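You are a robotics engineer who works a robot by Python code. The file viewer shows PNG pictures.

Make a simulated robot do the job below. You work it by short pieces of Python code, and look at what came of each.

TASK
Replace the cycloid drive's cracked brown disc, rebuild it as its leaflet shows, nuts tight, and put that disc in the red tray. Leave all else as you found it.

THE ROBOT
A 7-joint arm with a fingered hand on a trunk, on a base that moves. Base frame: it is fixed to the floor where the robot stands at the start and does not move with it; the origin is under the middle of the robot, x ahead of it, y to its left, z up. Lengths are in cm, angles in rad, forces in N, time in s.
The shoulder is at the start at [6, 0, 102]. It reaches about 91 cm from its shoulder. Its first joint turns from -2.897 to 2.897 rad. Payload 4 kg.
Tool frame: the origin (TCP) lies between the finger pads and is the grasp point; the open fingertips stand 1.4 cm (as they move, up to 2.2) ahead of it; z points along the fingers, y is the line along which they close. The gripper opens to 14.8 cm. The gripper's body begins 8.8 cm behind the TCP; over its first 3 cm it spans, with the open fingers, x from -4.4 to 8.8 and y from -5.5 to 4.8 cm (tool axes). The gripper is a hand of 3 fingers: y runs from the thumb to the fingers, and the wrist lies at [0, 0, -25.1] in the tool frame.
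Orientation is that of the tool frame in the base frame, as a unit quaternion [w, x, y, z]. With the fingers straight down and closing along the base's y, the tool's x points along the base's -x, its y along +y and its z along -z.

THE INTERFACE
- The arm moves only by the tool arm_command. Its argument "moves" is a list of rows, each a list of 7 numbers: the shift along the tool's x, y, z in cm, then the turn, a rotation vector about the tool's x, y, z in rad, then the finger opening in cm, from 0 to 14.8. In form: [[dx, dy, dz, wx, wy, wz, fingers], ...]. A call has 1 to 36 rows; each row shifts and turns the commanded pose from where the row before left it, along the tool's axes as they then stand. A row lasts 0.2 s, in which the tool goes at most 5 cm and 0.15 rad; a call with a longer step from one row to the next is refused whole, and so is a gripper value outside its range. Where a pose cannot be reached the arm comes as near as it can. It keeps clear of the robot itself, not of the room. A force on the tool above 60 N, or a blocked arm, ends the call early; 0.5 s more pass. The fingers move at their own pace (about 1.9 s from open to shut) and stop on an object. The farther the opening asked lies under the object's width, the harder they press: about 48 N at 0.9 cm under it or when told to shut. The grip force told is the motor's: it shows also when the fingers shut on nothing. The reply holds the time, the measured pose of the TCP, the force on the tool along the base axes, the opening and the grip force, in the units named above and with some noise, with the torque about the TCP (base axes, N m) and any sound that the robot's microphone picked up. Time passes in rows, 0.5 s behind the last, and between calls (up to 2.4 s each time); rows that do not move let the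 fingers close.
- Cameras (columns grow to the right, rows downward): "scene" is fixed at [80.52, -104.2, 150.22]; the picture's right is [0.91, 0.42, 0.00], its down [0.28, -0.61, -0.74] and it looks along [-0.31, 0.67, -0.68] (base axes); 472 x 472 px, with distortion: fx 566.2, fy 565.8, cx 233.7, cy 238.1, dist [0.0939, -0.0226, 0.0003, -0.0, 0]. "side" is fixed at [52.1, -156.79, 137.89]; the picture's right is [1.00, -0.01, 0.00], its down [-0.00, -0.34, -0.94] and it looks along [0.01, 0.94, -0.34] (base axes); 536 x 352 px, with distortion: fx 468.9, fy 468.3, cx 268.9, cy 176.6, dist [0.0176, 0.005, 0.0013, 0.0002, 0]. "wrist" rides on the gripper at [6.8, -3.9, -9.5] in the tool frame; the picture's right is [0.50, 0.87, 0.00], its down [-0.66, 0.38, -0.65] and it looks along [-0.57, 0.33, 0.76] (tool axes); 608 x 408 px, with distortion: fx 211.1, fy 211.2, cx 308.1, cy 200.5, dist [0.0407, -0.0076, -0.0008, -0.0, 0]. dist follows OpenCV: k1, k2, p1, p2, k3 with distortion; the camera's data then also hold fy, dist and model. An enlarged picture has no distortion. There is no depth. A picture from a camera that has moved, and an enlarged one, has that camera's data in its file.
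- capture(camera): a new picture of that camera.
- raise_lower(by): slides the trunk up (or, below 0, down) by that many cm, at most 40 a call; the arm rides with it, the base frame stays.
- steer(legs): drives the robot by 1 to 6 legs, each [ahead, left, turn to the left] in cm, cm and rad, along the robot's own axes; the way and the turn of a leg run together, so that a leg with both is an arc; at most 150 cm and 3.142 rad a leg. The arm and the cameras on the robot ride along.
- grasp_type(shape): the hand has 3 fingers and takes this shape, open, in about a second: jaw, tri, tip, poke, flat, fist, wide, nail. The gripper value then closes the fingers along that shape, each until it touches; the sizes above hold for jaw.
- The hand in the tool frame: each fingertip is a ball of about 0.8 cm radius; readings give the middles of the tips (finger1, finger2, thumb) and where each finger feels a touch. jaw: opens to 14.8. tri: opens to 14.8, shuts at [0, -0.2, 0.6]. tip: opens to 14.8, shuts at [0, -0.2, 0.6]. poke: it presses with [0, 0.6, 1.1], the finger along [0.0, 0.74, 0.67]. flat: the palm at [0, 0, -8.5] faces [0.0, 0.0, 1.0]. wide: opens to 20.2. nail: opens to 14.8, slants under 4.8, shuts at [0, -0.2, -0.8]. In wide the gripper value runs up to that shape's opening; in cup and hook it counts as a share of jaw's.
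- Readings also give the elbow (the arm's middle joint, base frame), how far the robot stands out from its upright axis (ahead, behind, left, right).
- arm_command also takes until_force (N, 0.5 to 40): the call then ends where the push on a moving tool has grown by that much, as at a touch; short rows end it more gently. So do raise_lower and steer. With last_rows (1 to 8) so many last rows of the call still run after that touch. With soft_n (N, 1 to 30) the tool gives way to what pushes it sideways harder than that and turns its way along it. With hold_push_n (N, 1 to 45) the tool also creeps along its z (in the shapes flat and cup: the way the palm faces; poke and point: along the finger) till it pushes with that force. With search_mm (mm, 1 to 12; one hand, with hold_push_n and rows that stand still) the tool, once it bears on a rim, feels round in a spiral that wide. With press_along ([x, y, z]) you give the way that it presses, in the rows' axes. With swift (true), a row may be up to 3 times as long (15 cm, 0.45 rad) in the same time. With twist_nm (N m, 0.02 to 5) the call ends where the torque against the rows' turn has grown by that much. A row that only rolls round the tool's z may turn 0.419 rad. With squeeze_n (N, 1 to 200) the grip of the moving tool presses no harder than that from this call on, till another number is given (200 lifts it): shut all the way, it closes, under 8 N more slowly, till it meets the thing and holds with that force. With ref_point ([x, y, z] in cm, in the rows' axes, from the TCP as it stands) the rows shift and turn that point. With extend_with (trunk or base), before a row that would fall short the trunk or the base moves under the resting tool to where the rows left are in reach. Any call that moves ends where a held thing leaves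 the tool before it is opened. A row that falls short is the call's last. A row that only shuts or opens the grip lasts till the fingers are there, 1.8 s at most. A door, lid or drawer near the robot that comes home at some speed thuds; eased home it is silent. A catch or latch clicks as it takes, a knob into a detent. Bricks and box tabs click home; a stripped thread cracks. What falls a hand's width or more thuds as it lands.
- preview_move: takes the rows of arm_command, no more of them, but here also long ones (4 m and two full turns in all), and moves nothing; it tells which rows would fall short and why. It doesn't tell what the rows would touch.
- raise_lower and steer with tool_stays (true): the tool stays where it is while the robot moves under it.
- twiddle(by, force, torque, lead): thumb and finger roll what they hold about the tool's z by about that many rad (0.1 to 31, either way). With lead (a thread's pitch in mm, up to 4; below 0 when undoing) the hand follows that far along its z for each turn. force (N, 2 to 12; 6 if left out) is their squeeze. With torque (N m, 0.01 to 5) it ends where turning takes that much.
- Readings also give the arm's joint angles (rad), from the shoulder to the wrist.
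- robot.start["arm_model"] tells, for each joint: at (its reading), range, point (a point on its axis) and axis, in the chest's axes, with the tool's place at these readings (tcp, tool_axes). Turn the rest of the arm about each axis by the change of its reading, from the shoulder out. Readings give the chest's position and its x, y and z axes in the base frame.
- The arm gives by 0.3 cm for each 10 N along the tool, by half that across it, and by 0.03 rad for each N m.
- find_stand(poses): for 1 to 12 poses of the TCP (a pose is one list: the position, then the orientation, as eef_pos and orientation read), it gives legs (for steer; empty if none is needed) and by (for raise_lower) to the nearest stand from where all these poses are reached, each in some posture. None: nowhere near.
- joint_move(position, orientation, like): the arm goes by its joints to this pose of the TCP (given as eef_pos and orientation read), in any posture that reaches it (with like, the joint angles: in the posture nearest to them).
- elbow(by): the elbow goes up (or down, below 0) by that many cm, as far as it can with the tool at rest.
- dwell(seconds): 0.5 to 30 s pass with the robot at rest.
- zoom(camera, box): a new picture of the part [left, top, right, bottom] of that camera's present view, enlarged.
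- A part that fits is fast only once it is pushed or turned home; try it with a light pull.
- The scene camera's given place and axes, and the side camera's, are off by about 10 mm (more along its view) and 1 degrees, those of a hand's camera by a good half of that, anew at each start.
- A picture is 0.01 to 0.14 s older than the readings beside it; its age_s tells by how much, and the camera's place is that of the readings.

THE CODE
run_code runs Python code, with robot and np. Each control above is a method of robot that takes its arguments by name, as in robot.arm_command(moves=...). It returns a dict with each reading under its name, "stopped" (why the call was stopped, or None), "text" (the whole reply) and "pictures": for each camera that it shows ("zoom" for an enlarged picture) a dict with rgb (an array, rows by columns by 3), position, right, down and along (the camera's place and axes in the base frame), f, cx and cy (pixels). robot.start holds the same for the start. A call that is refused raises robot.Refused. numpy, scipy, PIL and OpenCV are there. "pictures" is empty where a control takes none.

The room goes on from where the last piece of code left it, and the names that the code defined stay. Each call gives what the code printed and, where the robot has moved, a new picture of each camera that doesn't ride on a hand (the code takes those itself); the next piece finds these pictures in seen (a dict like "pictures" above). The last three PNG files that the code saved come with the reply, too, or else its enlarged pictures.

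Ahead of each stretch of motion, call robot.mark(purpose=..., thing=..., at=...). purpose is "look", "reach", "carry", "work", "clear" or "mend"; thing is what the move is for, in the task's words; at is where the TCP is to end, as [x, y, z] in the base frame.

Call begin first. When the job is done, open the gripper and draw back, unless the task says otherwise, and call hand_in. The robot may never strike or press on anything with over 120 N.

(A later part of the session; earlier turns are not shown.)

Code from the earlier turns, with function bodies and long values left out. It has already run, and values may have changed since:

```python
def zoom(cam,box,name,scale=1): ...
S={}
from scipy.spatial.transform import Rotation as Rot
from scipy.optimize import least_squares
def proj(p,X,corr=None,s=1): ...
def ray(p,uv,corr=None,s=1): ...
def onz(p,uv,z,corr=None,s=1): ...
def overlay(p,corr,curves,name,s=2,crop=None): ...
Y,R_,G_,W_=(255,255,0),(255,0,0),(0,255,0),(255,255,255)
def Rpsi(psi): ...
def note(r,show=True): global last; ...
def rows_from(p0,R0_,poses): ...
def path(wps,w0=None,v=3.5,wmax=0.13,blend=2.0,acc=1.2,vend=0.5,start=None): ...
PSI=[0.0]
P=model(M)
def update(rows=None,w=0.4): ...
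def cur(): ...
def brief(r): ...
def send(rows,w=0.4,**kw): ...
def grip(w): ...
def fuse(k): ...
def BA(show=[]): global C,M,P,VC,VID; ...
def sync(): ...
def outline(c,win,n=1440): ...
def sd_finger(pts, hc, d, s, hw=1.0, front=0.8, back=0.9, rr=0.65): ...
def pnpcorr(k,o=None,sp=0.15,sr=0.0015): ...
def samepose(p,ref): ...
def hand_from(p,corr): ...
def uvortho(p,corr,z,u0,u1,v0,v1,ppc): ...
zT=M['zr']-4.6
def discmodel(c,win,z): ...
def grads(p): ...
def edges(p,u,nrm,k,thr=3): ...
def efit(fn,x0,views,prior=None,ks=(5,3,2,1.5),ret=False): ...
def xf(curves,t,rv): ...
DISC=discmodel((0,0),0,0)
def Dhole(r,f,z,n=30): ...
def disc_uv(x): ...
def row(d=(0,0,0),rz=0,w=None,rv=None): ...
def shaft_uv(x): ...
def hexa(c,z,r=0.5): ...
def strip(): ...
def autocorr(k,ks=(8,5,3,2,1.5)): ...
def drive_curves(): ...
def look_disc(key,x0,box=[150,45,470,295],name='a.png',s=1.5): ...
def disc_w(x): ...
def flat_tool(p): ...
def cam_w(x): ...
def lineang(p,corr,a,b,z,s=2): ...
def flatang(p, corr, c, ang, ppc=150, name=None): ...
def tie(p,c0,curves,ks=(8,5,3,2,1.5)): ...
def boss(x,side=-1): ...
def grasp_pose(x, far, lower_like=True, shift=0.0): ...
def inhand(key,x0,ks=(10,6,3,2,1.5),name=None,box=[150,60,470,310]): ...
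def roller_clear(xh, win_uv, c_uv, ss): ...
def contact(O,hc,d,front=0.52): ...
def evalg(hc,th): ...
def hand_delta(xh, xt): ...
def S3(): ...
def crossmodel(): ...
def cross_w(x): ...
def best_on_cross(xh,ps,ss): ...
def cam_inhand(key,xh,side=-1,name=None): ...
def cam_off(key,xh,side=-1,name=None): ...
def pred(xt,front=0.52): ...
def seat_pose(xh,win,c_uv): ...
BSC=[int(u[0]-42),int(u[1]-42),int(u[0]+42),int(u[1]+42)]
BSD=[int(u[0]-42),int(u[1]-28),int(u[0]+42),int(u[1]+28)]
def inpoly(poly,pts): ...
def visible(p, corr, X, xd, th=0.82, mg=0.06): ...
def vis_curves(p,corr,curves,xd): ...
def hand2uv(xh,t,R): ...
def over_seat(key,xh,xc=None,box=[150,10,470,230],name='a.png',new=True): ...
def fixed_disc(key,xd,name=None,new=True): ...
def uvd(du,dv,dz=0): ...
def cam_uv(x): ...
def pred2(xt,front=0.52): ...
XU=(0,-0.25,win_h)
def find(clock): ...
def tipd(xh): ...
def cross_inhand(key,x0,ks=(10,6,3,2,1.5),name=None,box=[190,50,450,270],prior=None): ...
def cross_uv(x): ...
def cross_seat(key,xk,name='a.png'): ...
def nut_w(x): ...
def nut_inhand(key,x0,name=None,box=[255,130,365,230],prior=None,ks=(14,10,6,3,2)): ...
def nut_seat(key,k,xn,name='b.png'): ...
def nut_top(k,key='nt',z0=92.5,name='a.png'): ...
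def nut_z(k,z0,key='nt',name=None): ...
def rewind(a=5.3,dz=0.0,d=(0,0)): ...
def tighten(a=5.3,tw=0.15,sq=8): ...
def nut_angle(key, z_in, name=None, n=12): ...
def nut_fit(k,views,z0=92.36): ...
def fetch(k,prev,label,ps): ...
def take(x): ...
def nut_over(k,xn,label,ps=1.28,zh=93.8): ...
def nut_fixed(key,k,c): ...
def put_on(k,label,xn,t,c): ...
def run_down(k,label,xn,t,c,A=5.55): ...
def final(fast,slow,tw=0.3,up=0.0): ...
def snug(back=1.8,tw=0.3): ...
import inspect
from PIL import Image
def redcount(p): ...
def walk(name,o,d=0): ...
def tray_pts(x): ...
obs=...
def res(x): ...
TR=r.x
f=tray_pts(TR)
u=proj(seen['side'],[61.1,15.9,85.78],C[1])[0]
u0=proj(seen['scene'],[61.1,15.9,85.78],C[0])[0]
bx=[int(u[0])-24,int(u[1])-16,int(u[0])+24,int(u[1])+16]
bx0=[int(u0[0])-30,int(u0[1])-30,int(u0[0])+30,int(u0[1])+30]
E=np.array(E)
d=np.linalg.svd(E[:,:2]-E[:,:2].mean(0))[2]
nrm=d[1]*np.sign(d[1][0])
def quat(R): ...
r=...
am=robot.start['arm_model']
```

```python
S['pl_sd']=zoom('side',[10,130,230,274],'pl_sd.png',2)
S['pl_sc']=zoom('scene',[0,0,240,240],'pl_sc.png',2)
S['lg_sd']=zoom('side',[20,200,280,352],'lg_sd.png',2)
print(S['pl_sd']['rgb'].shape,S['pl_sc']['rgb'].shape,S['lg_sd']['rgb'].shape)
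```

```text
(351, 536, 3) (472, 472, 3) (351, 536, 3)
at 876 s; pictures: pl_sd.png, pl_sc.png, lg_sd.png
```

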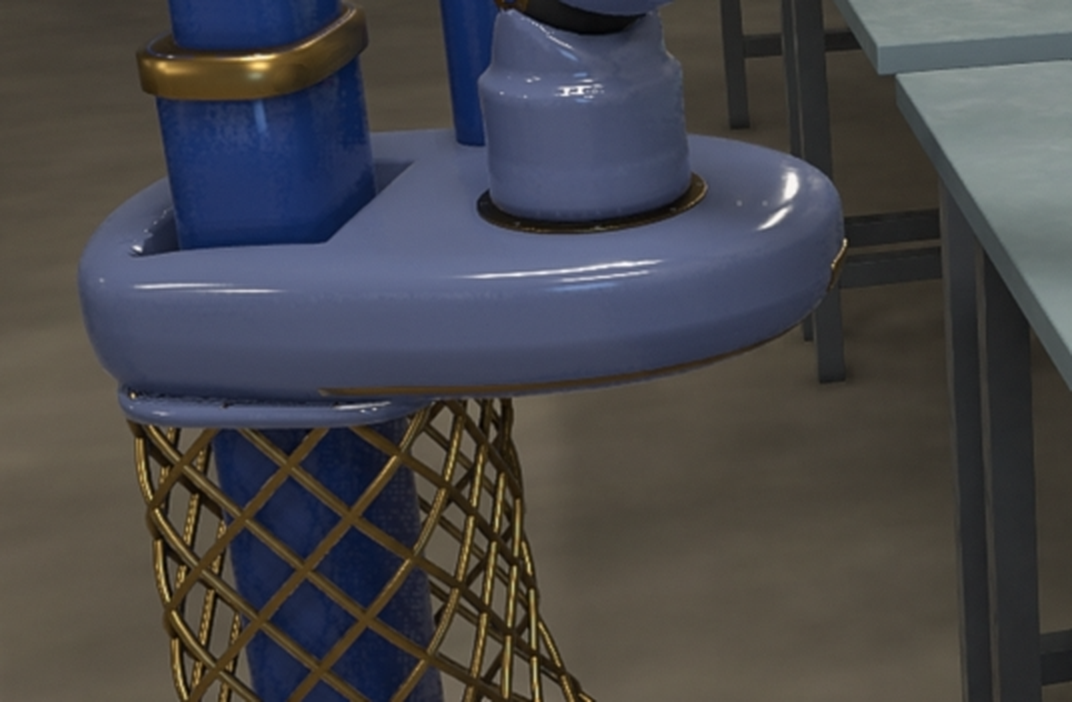

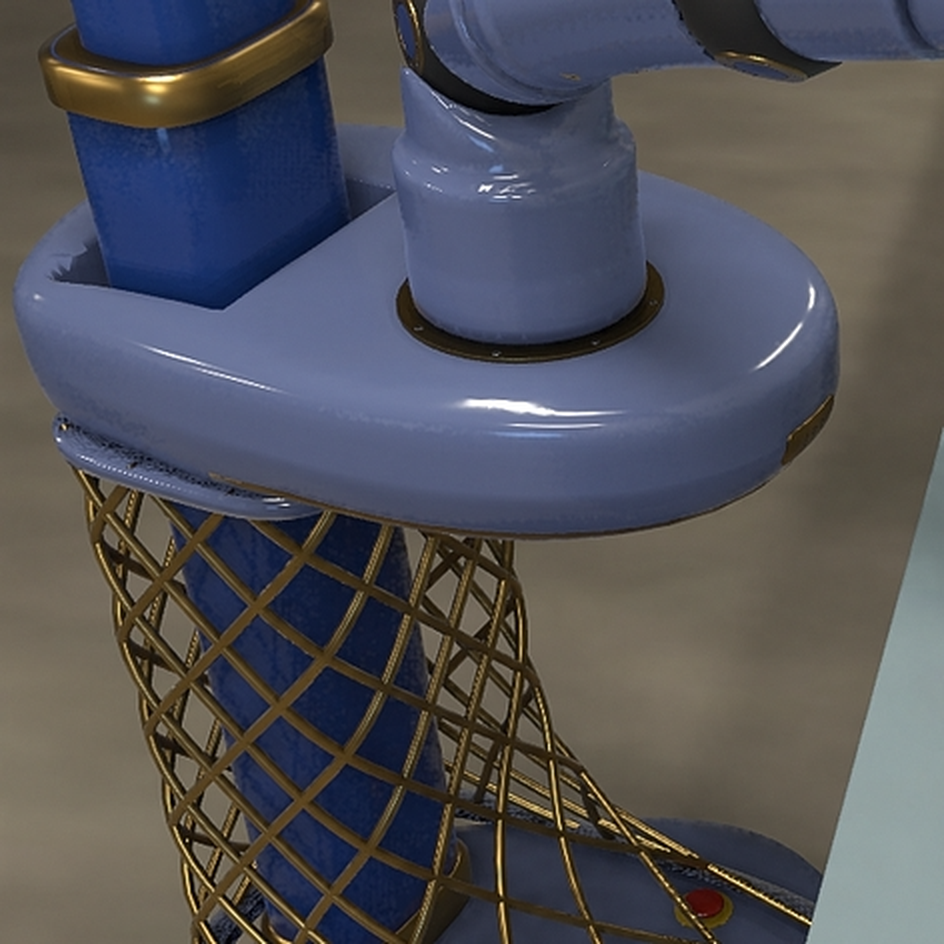

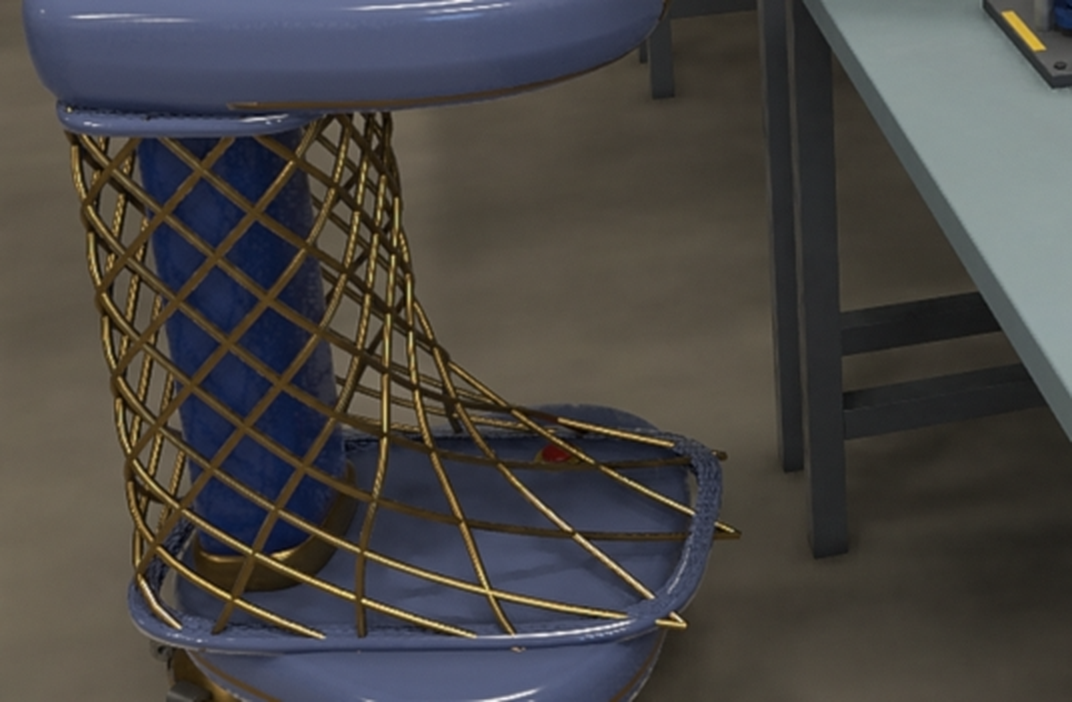

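```python
def tri2(*obs):
    A=np.zeros((3,3));b=np.zeros(3);L=[]
    for p,uv,c,s in obs:
        t,d=ray(p,uv,c,s); d=d/np.linalg.norm(d); Mx=np.eye(3)-np.outer(d,d); A+=Mx;b+=Mx@t;L.append((t,Mx))
    X=np.linalg.solve(A,b); return np.round(X,1),np.round([np.linalg.norm(Mx@(X-t)) for t,Mx in L],2)
for nm,a,b in (('trim start',(320,392),(210,476)),('nose plate',(838,262),(810,428)),('ring',(592,197),(530,303)),('slot corner',(326,242),(224,308)),('slot corner2',(132,255),(50,280))):
    print(nm,tri2((S['pl_sd'],a,C[1],2),(S['pl_sc'],b,C[0],2)))
# trim line on plane z
for z in (76,77,78):
    print(z,[np.round(onz(S['pl_sd'],uv,z,C[1],2)[:2],1).tolist() for uv in ((320,392),(480,392),(620,378),(740,349),(800,322))])
    print(z,[np.round(onz(S['pl_sc'],uv,z,C[0],2)[:2],1).tolist() for uv in ((210,476),(380,520),(540,537),(680,515),(765,482))])
print('bench leg',onz(S['lg_sd'],(828,557),0,C[1],2))
print('cage front',[np.round(onz(S['lg_sd'],(740,533),z,C[1],2),1) for z in (25,30,35)])
t,d=ray(S['lg_sd'],(395,130),C[1],2); print('cage top front',t+d*(0-t[1])/d[1])
t,d=ray(S['lg_sd'],(430,320),C[1],2); print('cage mid front',t+d*(0-t[1])/d[1])
t,d=ray(S['lg_sd'],(740,533),C[1],2); print('cage low front',t+d*(0-t[1])/d[1])
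t,d=ray(S['pl_sd'],(845,240),C[1],2); print('nose',t+d*(-3-t[1])/d[1])
```

```text
trim start (array([-10. , -12.9,  75.6]), array([0.11, 0.11]))
nose plate (array([22.8,  3.8, 78.8]), array([0.04, 0.04]))
ring (array([ 6.2, -0.4, 85.2]), array([0.11, 0.11]))
slot corner (array([-9.9, -8.8, 84.9]), array([0.07, 0.07]))
slot corner2 (array([-23. ,  -9.4,  84.1]), array([0.01, 0.01]))
76 [[-9.4, -14.2], [1.3, -14.2], [10.2, -11.7], [17.3, -6.5], [20.7, -1.3]]
76 [[-9.7, -13.4], [2.5, -12.9], [12.0, -10.2], [18.3, -4.5], [21.1, 1.1]]
77 [[-8.4, -16.5], [2.2, -16.5], [10.9, -14.1], [17.9, -8.9], [21.2, -3.8]]
77 [[-8.4, -14.6], [3.6, -14.1], [13.0, -11.5], [19.1, -5.8], [21.9, -0.4]]
78 [[-7.4, -18.8], [3.0, -18.8], [11.5, -16.4], [18.5, -11.3], [21.7, -6.3]]
78 [[-7.2, -15.8], [4.6, -15.3], [13.9, -12.8], [20.0, -7.2], [22.7, -1.8]]
bench leg [32.238 31.507  0.   ]
cage front [array([27.1,  1.1, 25. ]), array([28.2, -6. , 30. ]), array([ 29.3, -13. ,  35. ])]
cage top front [-1.224  0.    67.619]
cage mid front [ 0.042  0.    48.717]
cage low front [27.267  0.    25.751]
nose [24.608 -3.    82.993]
at 876 s; pictures: none, as the robot has not moved
```

```python
robot.mark(purpose="clear",thing="nuts",at=[64.2,-22.9,108.5])
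r=brief(robot.raise_lower(by=13.0)); update(); sync()
print({k:r[k] for k in ('trunk travel left (down, up)','robot x, y, heading','chest position','stands out')})
ZZ={k:[] for k in 'ABCD'}
print(list(P.keys()))
for i in range(3):
    S['q1']=zoom('scene',BSC,'q1.png',2); S['q2']=zoom('side',BSD,'q2.png',2)
    for k in 'ABCD':
        kk=k if k in P else 'n'+k
        ZZ[k].append(nut_fit(kk,[(S['q1'],C[0]),(S['q2'],C[1])])[0])
print({k:np.round(v,4) for k,v in ZZ.items()})
```

```text
t 877.8 pos [64.16, -23.06, 108.38] psi 2.488 tilt [0.003 0.001] F [0.4, 0.6, -0.5] T [-0.03, 0.01, 0.02] w 3.66 gf 0.0 q7 2.128 elbow [32.84, -16.73, 127.51] stopped None
    {'fingertips': [[2.31, 1.29, 0.6], [-2.35, 1.36, 0.7], [-0.07, -2.57, 0.58]]}
    cam tcp [ 64.395 -22.909 108.353]
{'trunk travel left (down, up)': [-58.7, 0.3], 'robot x, y, heading': [-0.08, -0.14, -0.004], 'chest position': [0.05, 0.15, 115.24], 'stands out': [74.9, 28.5, 31.0, 29.5]}
['t0', 't1', 't2', 'u0', 'u1', 'u2', 'v0', 'v1', 'v2', 'A', 'B', 'C', 'D', 'R1', 'R2', 'R3', 'R4', 'R5', 'R6', 'R7', 'R8', 'b1', 'b2', 'b3', 'b4', 's0', 'h1', 'h2', 'h3', 'h4', 'k1', 'k2', 'k3', 'k4', 'Bu', 'As', 'Bs', 'Cs', 'Ds']
   efit n=132/144 med=0.30 [92.36 -0.   -0.  ]
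   efit n=132/144 med=0.30 [92.373  0.    -0.   ]
   efit n=130/144 med=0.41 [92.377 -0.002  0.001]
   efit n=130/144 med=0.46 [92.377 -0.004  0.   ]
   efit n=130/144 med=0.30 [92.359 -0.    -0.   ]
   efit n=132/144 med=0.31 [92.373  0.    -0.   ]
   efit n=132/144 med=0.41 [92.376 -0.002  0.   ]
   efit n=128/144 med=0.45 [92.377 -0.004  0.   ]
   efit n=130/144 med=0.32 [92.359 -0.    -0.   ]
   efit n=133/144 med=0.33 [92.373  0.    -0.   ]
   efit n=134/144 med=0.42 [92.377 -0.002  0.001]
   efit n=131/144 med=0.44 [92.378 -0.003  0.   ]
{'A': array([92.359, 92.359, 92.359]), 'B': array([92.373, 92.373, 92.373]), 'C': array([92.377, 92.376, 92.377]), 'D': array([92.377, 92.377, 92.378])}
at 878 s; pictures: scene, side, q1.png, q2.png
```

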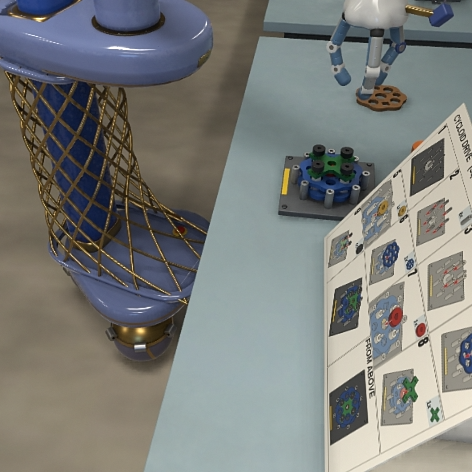

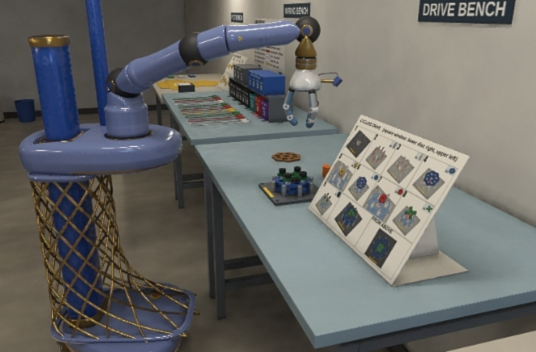

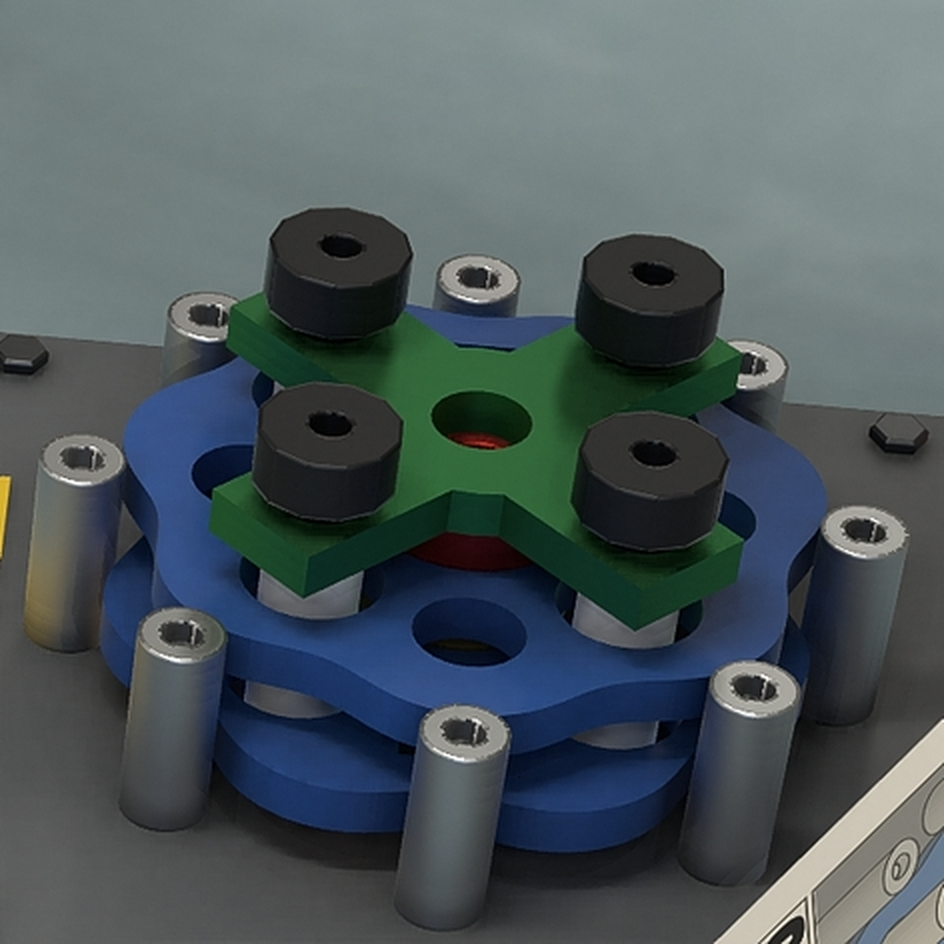

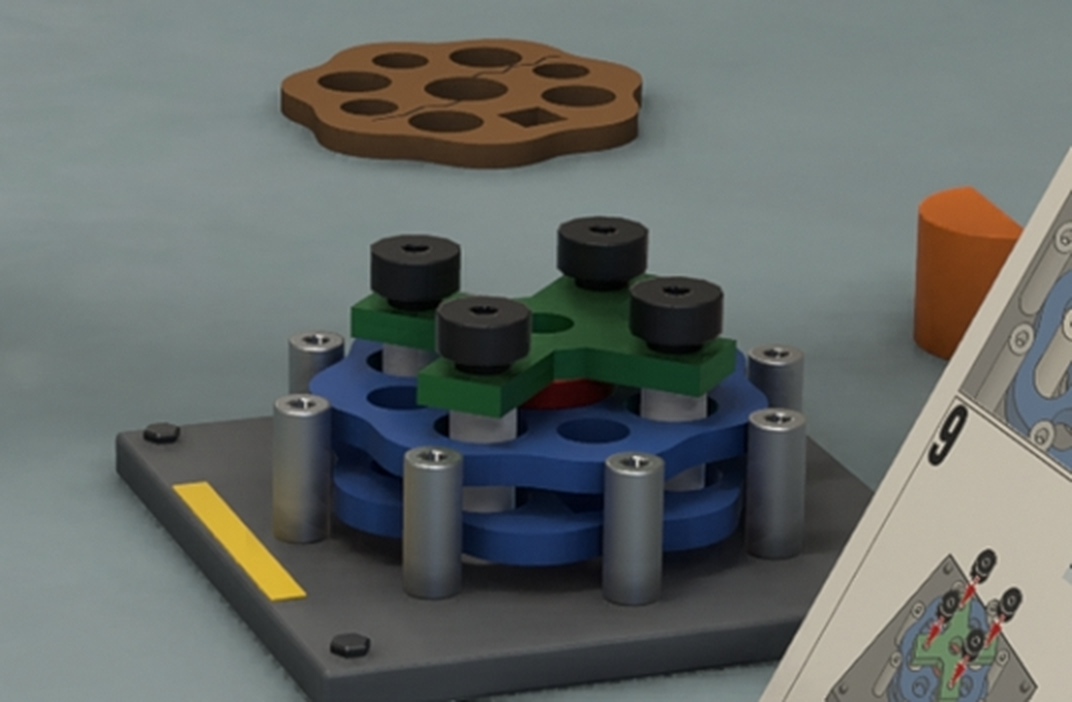

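```python
S['br_sd']=zoom('side',bx,'t.png'); S['br_sc']=zoom('scene',bx0,'t.png')
xb=efit(disc_w,[61.1,15.9,85.78,-1.005],[(S['br_sc'],C[0]),(S['br_sd'],C[1])],ks=(10,6,3,2))
overlay(S['br_sc'],C[0],[(c_,G_) for c_ in disc_w(xb)],'br_sc.png',1.5)
S['pl_sd2']=zoom('side',[10,90,230,234],'pl_sd2.png',2)
S['pl_sc2']=zoom('scene',[0,0,240,240],'pl_sc2.png',2)
print(XU)
```

```text
efit n=1434/1656 med=0.27 [61.099 15.9   85.784 -1.007]
(0, -0.25, np.float64(2.019695010407838))
at 878 s; pictures: br_sc.png, pl_sd2.png, pl_sc2.png
```

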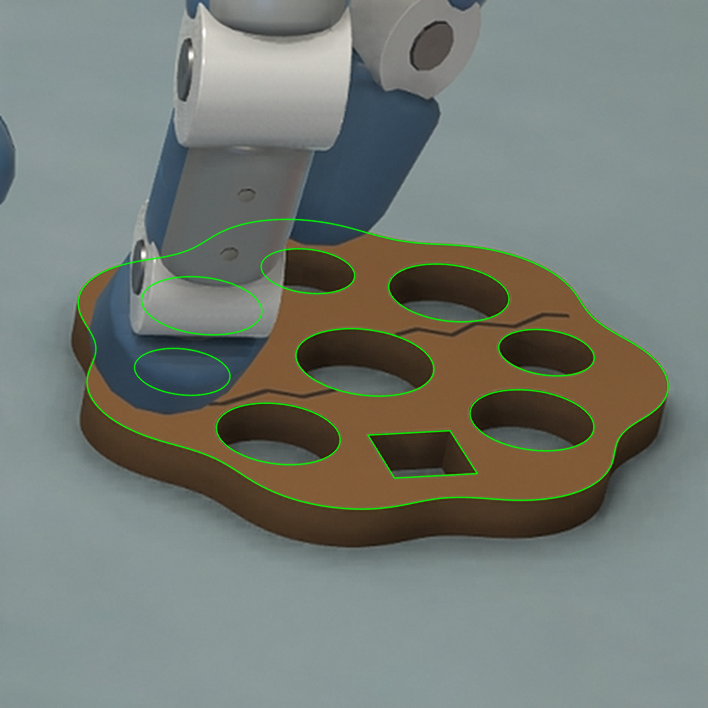

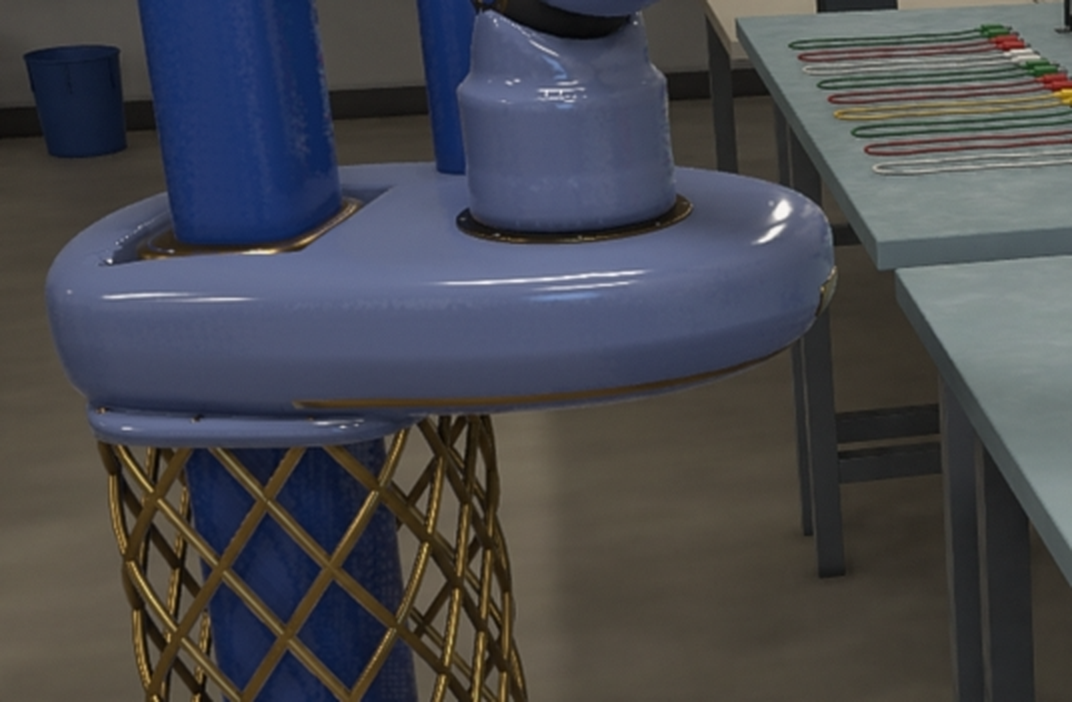

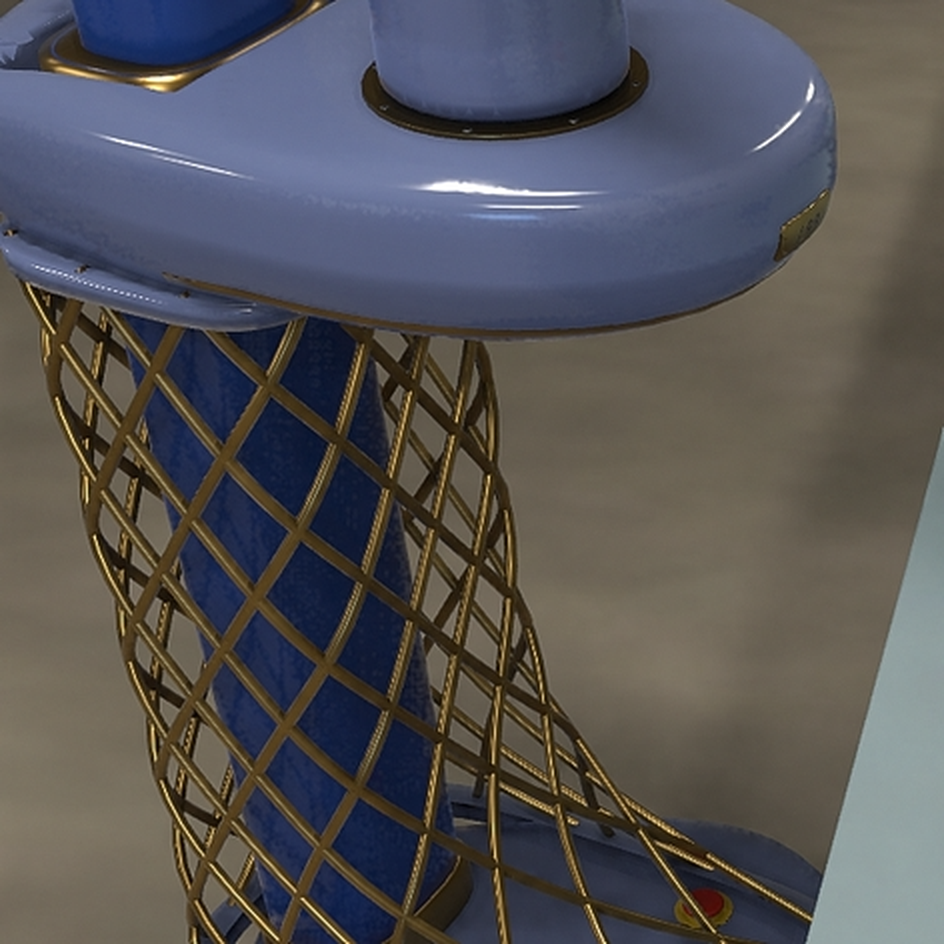

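```python
print('trim',tri2((S['pl_sd2'],(295,404),C[1],2),(S['pl_sc2'],(165,274),C[0],2)))
psB=xb[3]-XU[2]+2*2*np.pi/7; print('psi',psB,PSI)
for sx in (20,22,24,26):
    T=[92.6-sx,-13.7+12,87.2]
    rows,K=path([([T[0]-10,T[1],100],psB,9),(np.array(T)+[0,0,5],psB,9),(T,psB,9)],v=4.5,wmax=0.14)
    r=robot.preview_move(moves=rows); print(sx,len(rows),r['text'])
```

```text
trim (array([-10.1, -12.7,  88.7]), array([0.15, 0.15]))
psi -1.2310274435982587 [np.float64(-3.79461489283773)]
20 27 would fall short: row 24, 27 (row 24: joint 1, 2 at its end (1 is at the shoulder); short by 1.0 cm and 0.0 rad; another posture of the arm reaches the last pose; with extend_with the robot looks for a place from which the rows are in reach)
fingertips at the last pose, as now bent (base frame): [[73.0, 0.8, 86.8], [74.5, -3.5, 86.8], [70.1, -2.6, 86.8]]
22 27 every row is in reach
fingertips at the last pose, as now bent (base frame): [[71.0, 0.8, 86.8], [72.5, -3.5, 86.8], [68.1, -2.6, 86.8]]
24 27 every row is in reach
fingertips at the last pose, as now bent (base frame): [[69.0, 0.8, 86.8], [70.5, -3.5, 86.8], [66.1, -2.6, 86.8]]
26 27 every row is in reach
fingertips at the last pose, as now bent (base frame): [[67.0, 0.8, 86.8], [68.5, -3.5, 86.8], [64.1, -2.7, 86.8]]
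at 878 s; pictures: scene, side
```

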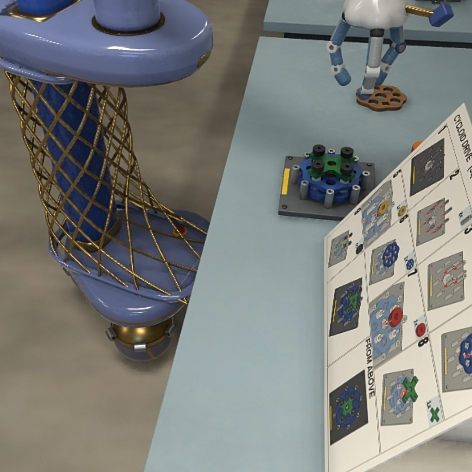

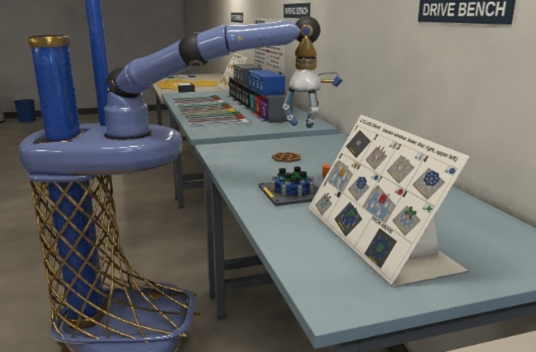

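```python
def rel(p,c,th): return np.r_[Rot.from_rotvec([0,0,-th]).apply(np.r_[np.array(p[:2])-c,0])[:2],p[2]]
G0=np.array([61.1,15.9,87.0]); T0=np.array([92.6,-13.7,87.3])
for c,th in (((25,-11),0.0),((25,-13),0.3),((25,-13.5),0.45),((25.5,-14),0.6)):
    c=np.array(c,float); H=cur()[0]
    W=[(H,PSI[0]),(G0+[0,0,8],psB),(G0,psB),(G0+[0,0,7],psB),(T0+[0,0,7],psB),(T0,psB),(T0+[2,0,0],psB)]
    p0,Rs=cur(); poses=[]
    pp,pq=p0,PSI[0]
    for p,ps in W:
        q=rel(p,c,th); n=max(1,int(np.ceil(abs(ps-th-pq)/0.5)),int(np.ceil(np.linalg.norm(q-pp)/12)))
        for i in range(1,n+1): poses.append((pp+(q-pp)*i/n,Rpsi(pq+(ps-th-pq)*i/n),9))
        pp,pq=q,ps-th
    rows=rows_from(p0,Rs,poses)
    print(c,th,len(rows),robot.preview_move(moves=rows)['text'].split('\n')[0])
```

```text
[ 25. -11.] 0.0 17 would fall short: row 10, 11 (row 10: joint 1, 2 at its end (1 is at the shoulder); short by 5.0 cm and 0.0 rad; another posture of the arm reaches the last pose; with extend_with the robot looks for a place from which the rows are in reach)
[ 25. -13.] 0.3 17 every row is in reach
[ 25.  -13.5] 0.45 17 every row is in reach
[ 25.5 -14. ] 0.6 18 every row is in reach
at 878 s; pictures: scene, side
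```

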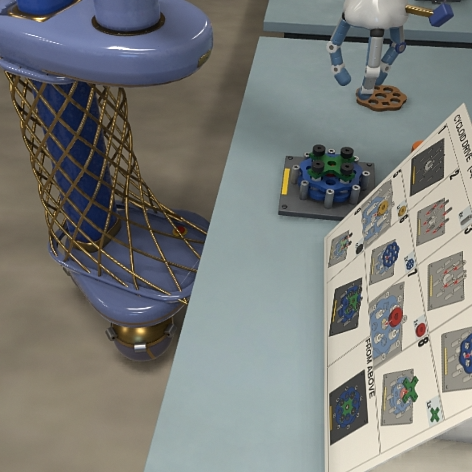

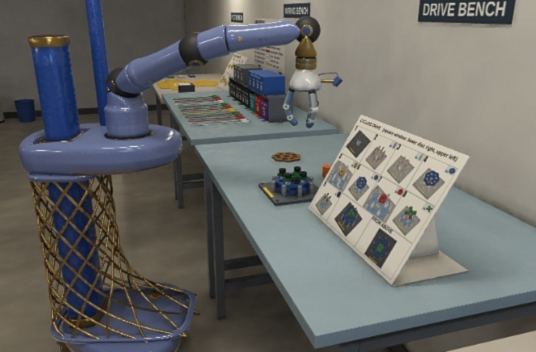

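```python
robot.mark(purpose="reach",thing="cracked brown disc",at=[61.1,15.9,87.0])
r=robot.steer(legs=[[21.54,-18.9,0.45]],tool_stays=True); brief(r); print(r['text']); update(); print(sync())
```

```text
t 884.3 pos [63.98, -23.32, 108.45] psi 2.486 tilt [ 0.006 -0.002] F [-0.8, 0.4, 0.1] T [0.02, 0.01, -0.01] w 3.66 gf 0.1 q7 2.555 elbow [33.61, -31.17, 141.94] stopped None
    {'fingertips': [[2.31, 1.29, 0.6], [-2.35, 1.36, 0.7], [-0.07, -2.57, 0.58]]}
clock: 884.3
eef_pos: [63.98, -23.32, 108.45]
orientation: [0.0, 0.947, -0.322, 0.003]
force: [-0.8, 0.4, 0.1]
torque: [0.02, 0.01, -0.01]
width: 3.66
gripper_force: 0.1
shape: tip
fingertips: [[2.31, 1.29, 0.6], [-2.35, 1.36, 0.7], [-0.07, -2.57, 0.58]]
joint angles: [-1.1, -0.644, -1.513, 2.065, -0.696, 1.21, 2.555]
elbow: [33.61, -31.17, 141.94]
trunk travel left (down, up): [-58.7, 0.3]
robot x, y, heading: [25.09, -13.72, 0.444]
stands out: [40.3, 34.1, 31.1, 32.2]
chest position: [24.99, -13.6, 115.28]
chest axes: [[0.9021, 0.4314, 0.0], [-0.4314, 0.9021, -0.0002], [-0.0001, 0.0002, 1.0]]
    cam tcp [ 64.263 -23.169 108.482]
-3.798135321348414
at 884 s; pictures: scene, side
```

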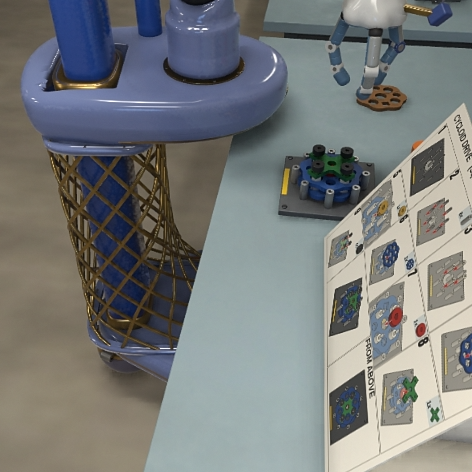

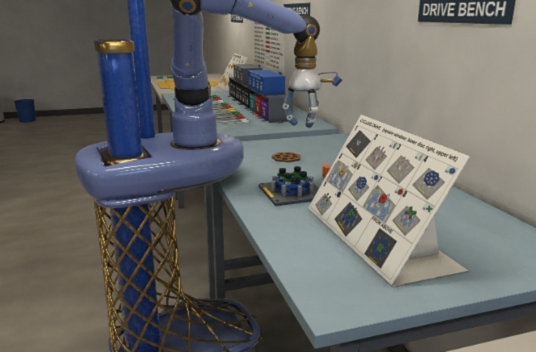

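```python
XB=(0,-0.25,XU[2]-2*2*np.pi/7)
G=np.r_[xb[:2]-Rot.from_rotvec([0,0,psB]).apply([XB[0],XB[1],0])[:2],87.0]; print(G,psB)
wps=[(G+[0.3,-3,10.5],psB-0.08,12),(G+[0,0,6],psB,12),(G+[0,0,2.2],psB,12)]
rows,K=path(wps,v=3.5,wmax=0.14); print(len(rows),robot.preview_move(moves=rows)['text'])
robot.mark(purpose="reach",thing="cracked brown disc",at=[float(v) for v in G])
r=send(rows); print(r['joint angles'],r['chest position'])
xh=inhand('br1',[0,-0.25,-3.4,XB[2],0,0],name='br1.png',box=[140,60,480,320])
print(hand_delta(xh,XB))
```

```text
[61.334 15.983 87.   ] -1.2310274435982587
24 every row is in reach
fingertips at the last pose, as now bent (base frame): [[61.7, 18.5, 88.7], [63.3, 14.2, 88.7], [58.8, 15.0, 88.7]]
t 890.2 pos [61.26, 15.93, 89.23] psi -1.227 tilt [-0.     0.003] F [-0.8, 0.6, -0.3] T [-0.03, 0.01, -0.02] w 11.88 gf 0.0 q7 1.374 elbow [62.34, -14.05, 126.34] stopped None
    {'fingertips': [[5.8, 3.39, 0.69], [-5.79, 3.38, 0.65], [-0.07, -6.73, 0.57]]}
    cmd [61.334 15.983 89.2  ] read-cmd [-0.074 -0.053  0.03 ] cam-cmd [-0.149  0.006  0.019] rot [0.003 0.    0.004] [0.002 0.    0.005]
[-2.482, -1.196, -1.862, 2.035, -1.342, 1.154, 1.374] [24.98, -13.6, 115.3]
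   efit n=814/828 med=0.21 [ 0.045 -0.148 -3.443  0.221 -0.001 -0.004]
   top edge in tool z at f1,f2,thumb [3.46 3.43 3.44] s [6.72 6.7  6.73]
(array([ 0.112, -0.008,  0.   ]), np.float64(-0.0035421343532531513))
at 890 s; pictures: scene, side, t.png, br1.png
```

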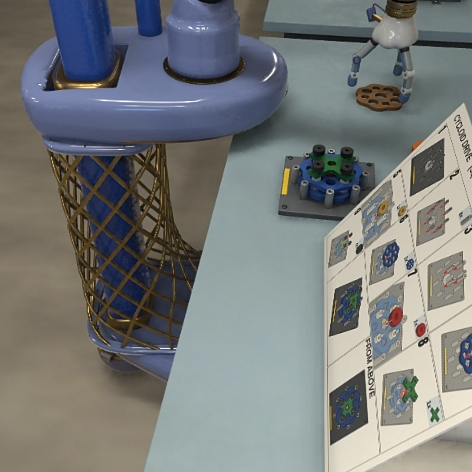

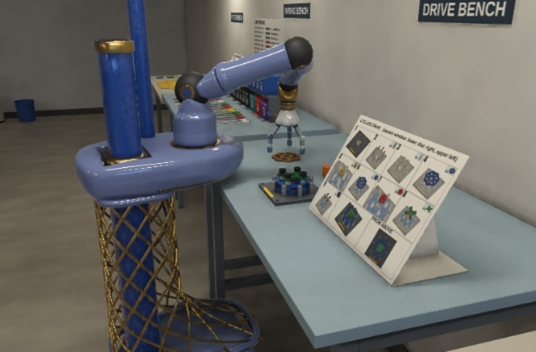

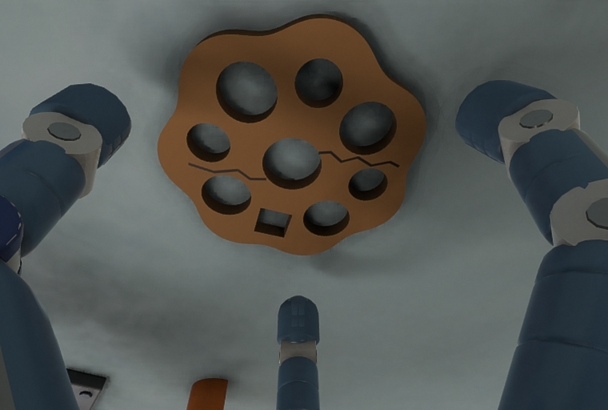

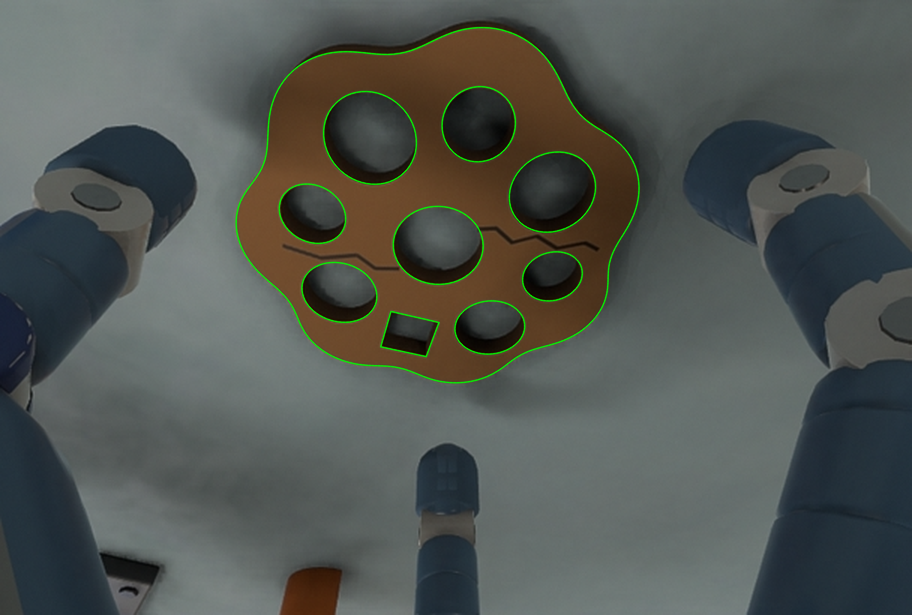

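```python
d,dps=hand_delta(xh,XB); dz=-(3.443-1.19)
fr=np.array([0.35,0.3,0.18,0.1,0.07])
rows=sum([row(np.r_[d[:2],dz]*f_,dps*f_,12) for f_ in fr],[])
r=send(rows,until_force=4)
xh=inhand('br2',[0,-0.25,-1.2,XB[2],0,0],name='br2.png',box=[140,60,480,320],ks=(6,3,2,1.5))
print(hand_delta(xh,XB))
```

```text
t 891.7 pos [61.33, 16.01, 87.03] psi -1.227 tilt [-0.     0.003] F [-0.3, 1.3, -0.2] T [0.02, -0.05, 0.03] w 11.88 gf 0.1 q7 1.391 elbow [62.61, -13.65, 125.64] stopped None
    {'fingertips': [[5.8, 3.39, 0.69], [-5.79, 3.38, 0.65], [-0.07, -6.73, 0.57]]}
    cmd [61.401 15.965 86.957] read-cmd [-0.071  0.045  0.073] cam-cmd [-0.089  0.052  0.031] rot [0.002 0.    0.006] [0.001 0.    0.004]
   efit n=811/828 med=0.21 [-0.012 -0.191 -1.253  0.221 -0.    -0.003]
   top edge in tool z at f1,f2,thumb [1.27 1.24 1.25] s [6.72 6.7  6.73]
(array([0.052, 0.03 , 0.   ]), np.float64(-0.0035081906467353263))
at 892 s; pictures: scene, side, t.png, br2.png
```

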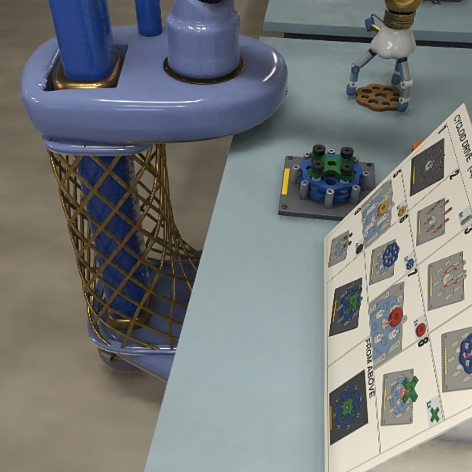

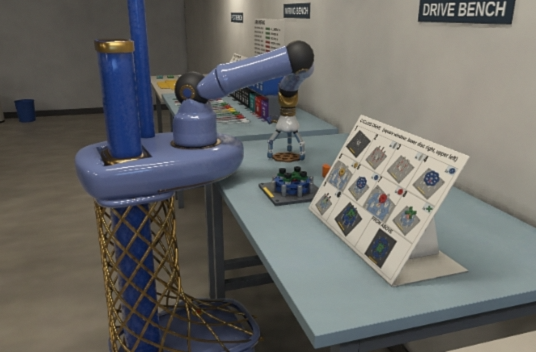

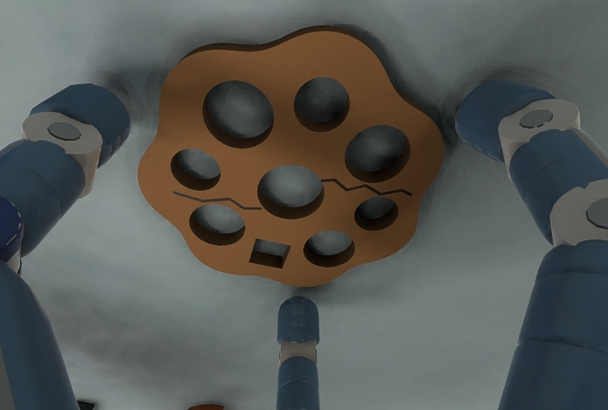

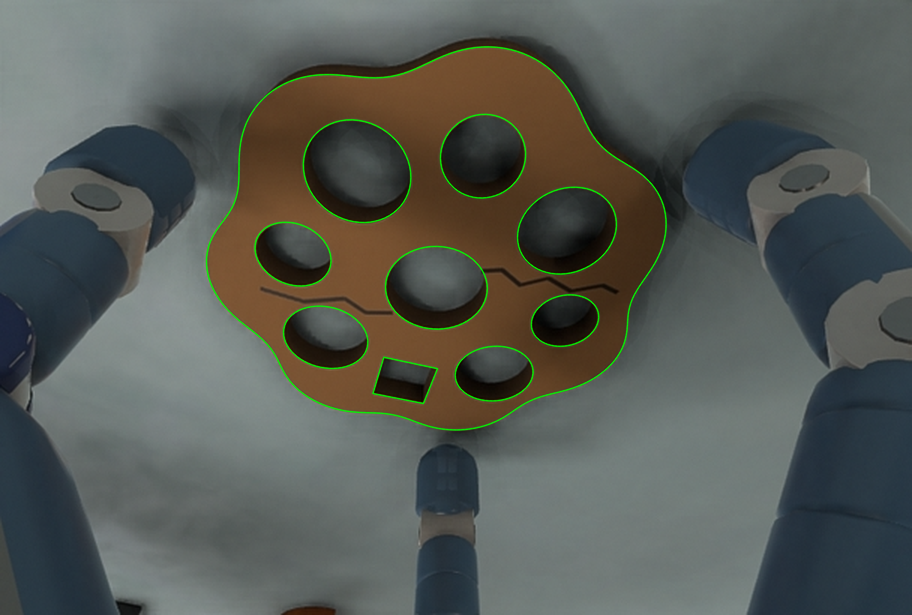

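```python
r=send(row((0.03,0.02,-0.05),0,12)+grip(7.5)*2,squeeze_n=7)
xh=inhand('br3',[0,-0.25,-1.2,XB[2],0,0],name='br3.png',box=[140,60,480,320],ks=(6,3,2,1.5))
```

```text
t 893.2 pos [61.42, 15.89, 87.12] psi -1.230 tilt [0.003 0.   ] F [1.04, 0.8, 4.97] T [-0.06, -0.08, -0.03] w 9.14 gf 6.7 q7 1.389 elbow [62.46, -13.86, 125.43] stopped None
    {'fingertips': [[4.41, 2.42, 0.65], [-4.68, 2.5, 0.68], [0.06, -5.45, 0.63]], 'touch': [[4.53, 2.69, 1.45], [-4.6, 2.72, 1.36], [0.41, -5.82, 1.37]]}
    cmd [61.399 16.005 86.928] read-cmd [ 0.021 -0.115  0.192] cam-cmd [-0.027  0.103  0.197] rot [-0.001 -0.003  0.001] [ 0.    -0.002  0.001]
   efit n=746/828 med=0.22 [ 0.148 -0.542 -1.348  0.243 -0.004 -0.002]
   top edge in tool z at f1,f2,thumb [1.37 1.35 1.33] s [5.03 5.31 5.45]
at 893 s; pictures: scene, side, t.png, br3.png
```

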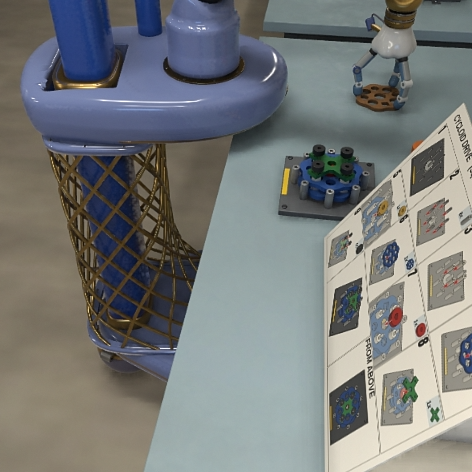

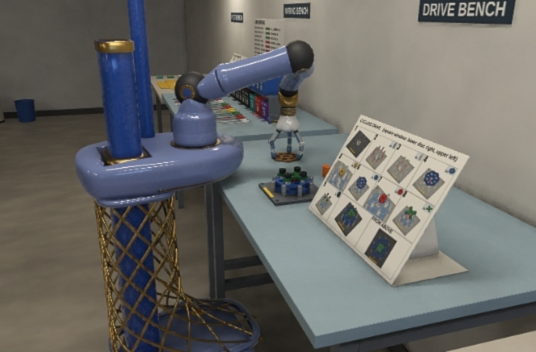

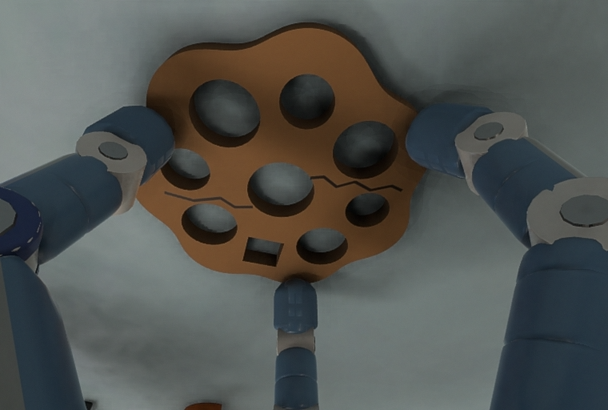

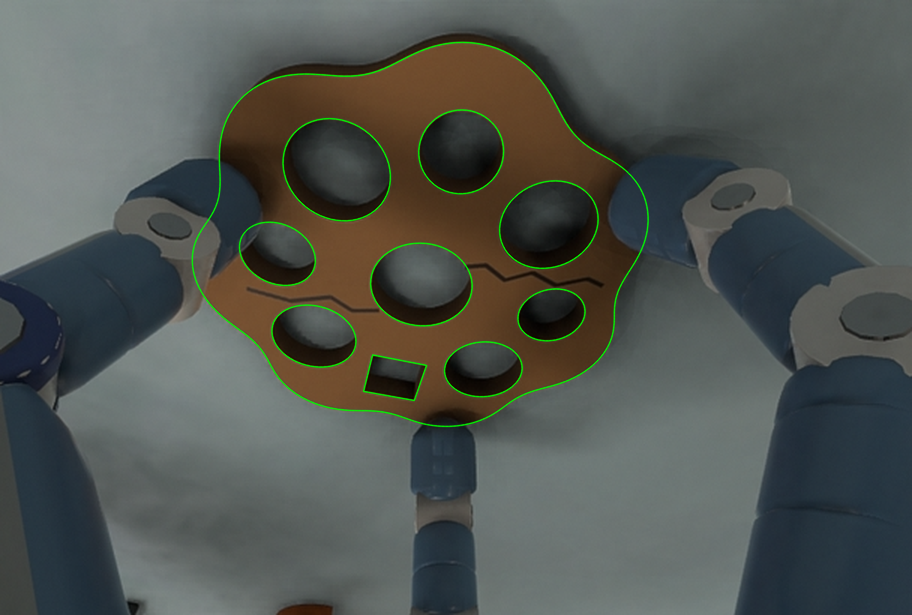

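```python
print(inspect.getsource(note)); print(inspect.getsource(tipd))
rr_=np.linalg.norm(DISC[0][:,:2],axis=1); print('outline',rr_.min(),rr_.max())
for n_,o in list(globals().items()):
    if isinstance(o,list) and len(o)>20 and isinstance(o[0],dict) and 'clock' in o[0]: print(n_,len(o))
print([k for k in S.keys()])
```

```text
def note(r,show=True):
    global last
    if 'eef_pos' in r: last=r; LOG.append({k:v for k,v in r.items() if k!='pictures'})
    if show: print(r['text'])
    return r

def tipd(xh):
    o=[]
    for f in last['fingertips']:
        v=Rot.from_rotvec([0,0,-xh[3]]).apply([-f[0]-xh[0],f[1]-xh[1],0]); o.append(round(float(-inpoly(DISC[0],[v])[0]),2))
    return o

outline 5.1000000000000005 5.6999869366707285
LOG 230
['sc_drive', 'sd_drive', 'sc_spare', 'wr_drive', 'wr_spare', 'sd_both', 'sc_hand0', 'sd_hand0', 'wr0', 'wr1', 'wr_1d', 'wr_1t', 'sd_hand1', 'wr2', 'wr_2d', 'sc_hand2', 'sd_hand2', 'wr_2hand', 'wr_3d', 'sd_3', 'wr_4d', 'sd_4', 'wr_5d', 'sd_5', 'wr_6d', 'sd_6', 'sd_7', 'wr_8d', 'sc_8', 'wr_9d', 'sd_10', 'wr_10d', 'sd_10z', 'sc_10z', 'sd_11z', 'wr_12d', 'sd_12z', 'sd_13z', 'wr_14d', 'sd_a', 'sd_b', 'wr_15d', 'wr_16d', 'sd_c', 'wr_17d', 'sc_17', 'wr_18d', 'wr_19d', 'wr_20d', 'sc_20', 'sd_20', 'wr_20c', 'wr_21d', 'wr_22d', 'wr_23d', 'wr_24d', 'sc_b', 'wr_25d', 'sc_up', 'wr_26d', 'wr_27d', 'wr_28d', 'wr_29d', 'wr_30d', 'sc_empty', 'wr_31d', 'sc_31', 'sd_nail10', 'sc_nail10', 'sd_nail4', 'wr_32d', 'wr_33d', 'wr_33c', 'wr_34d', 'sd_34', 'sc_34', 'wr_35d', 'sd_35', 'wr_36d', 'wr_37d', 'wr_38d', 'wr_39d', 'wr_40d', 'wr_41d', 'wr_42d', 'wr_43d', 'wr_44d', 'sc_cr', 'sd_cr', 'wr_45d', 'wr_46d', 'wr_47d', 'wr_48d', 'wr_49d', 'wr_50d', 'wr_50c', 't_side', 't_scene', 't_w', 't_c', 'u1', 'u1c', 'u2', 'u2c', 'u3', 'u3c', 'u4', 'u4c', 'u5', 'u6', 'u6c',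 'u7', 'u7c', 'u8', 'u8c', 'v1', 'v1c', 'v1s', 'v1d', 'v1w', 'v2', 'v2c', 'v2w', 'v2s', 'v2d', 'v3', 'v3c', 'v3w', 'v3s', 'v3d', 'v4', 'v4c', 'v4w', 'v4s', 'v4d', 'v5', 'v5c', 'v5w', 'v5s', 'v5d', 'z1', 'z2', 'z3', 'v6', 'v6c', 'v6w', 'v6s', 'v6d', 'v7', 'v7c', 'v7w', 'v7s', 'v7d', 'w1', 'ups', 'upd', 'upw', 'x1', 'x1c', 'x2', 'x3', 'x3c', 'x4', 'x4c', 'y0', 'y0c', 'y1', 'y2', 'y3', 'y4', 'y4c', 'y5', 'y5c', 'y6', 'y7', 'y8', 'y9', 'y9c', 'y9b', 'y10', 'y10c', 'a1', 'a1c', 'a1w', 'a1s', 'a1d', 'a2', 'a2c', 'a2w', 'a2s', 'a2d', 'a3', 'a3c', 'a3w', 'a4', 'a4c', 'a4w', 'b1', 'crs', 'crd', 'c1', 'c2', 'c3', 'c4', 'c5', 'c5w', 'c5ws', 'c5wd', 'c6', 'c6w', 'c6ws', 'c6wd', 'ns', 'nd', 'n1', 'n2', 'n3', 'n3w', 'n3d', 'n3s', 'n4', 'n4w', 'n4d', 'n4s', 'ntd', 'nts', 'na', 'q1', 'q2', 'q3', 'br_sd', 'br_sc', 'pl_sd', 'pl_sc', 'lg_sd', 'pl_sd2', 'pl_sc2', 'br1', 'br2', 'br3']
at 893 s; pictures: none, as the robot has not moved
```

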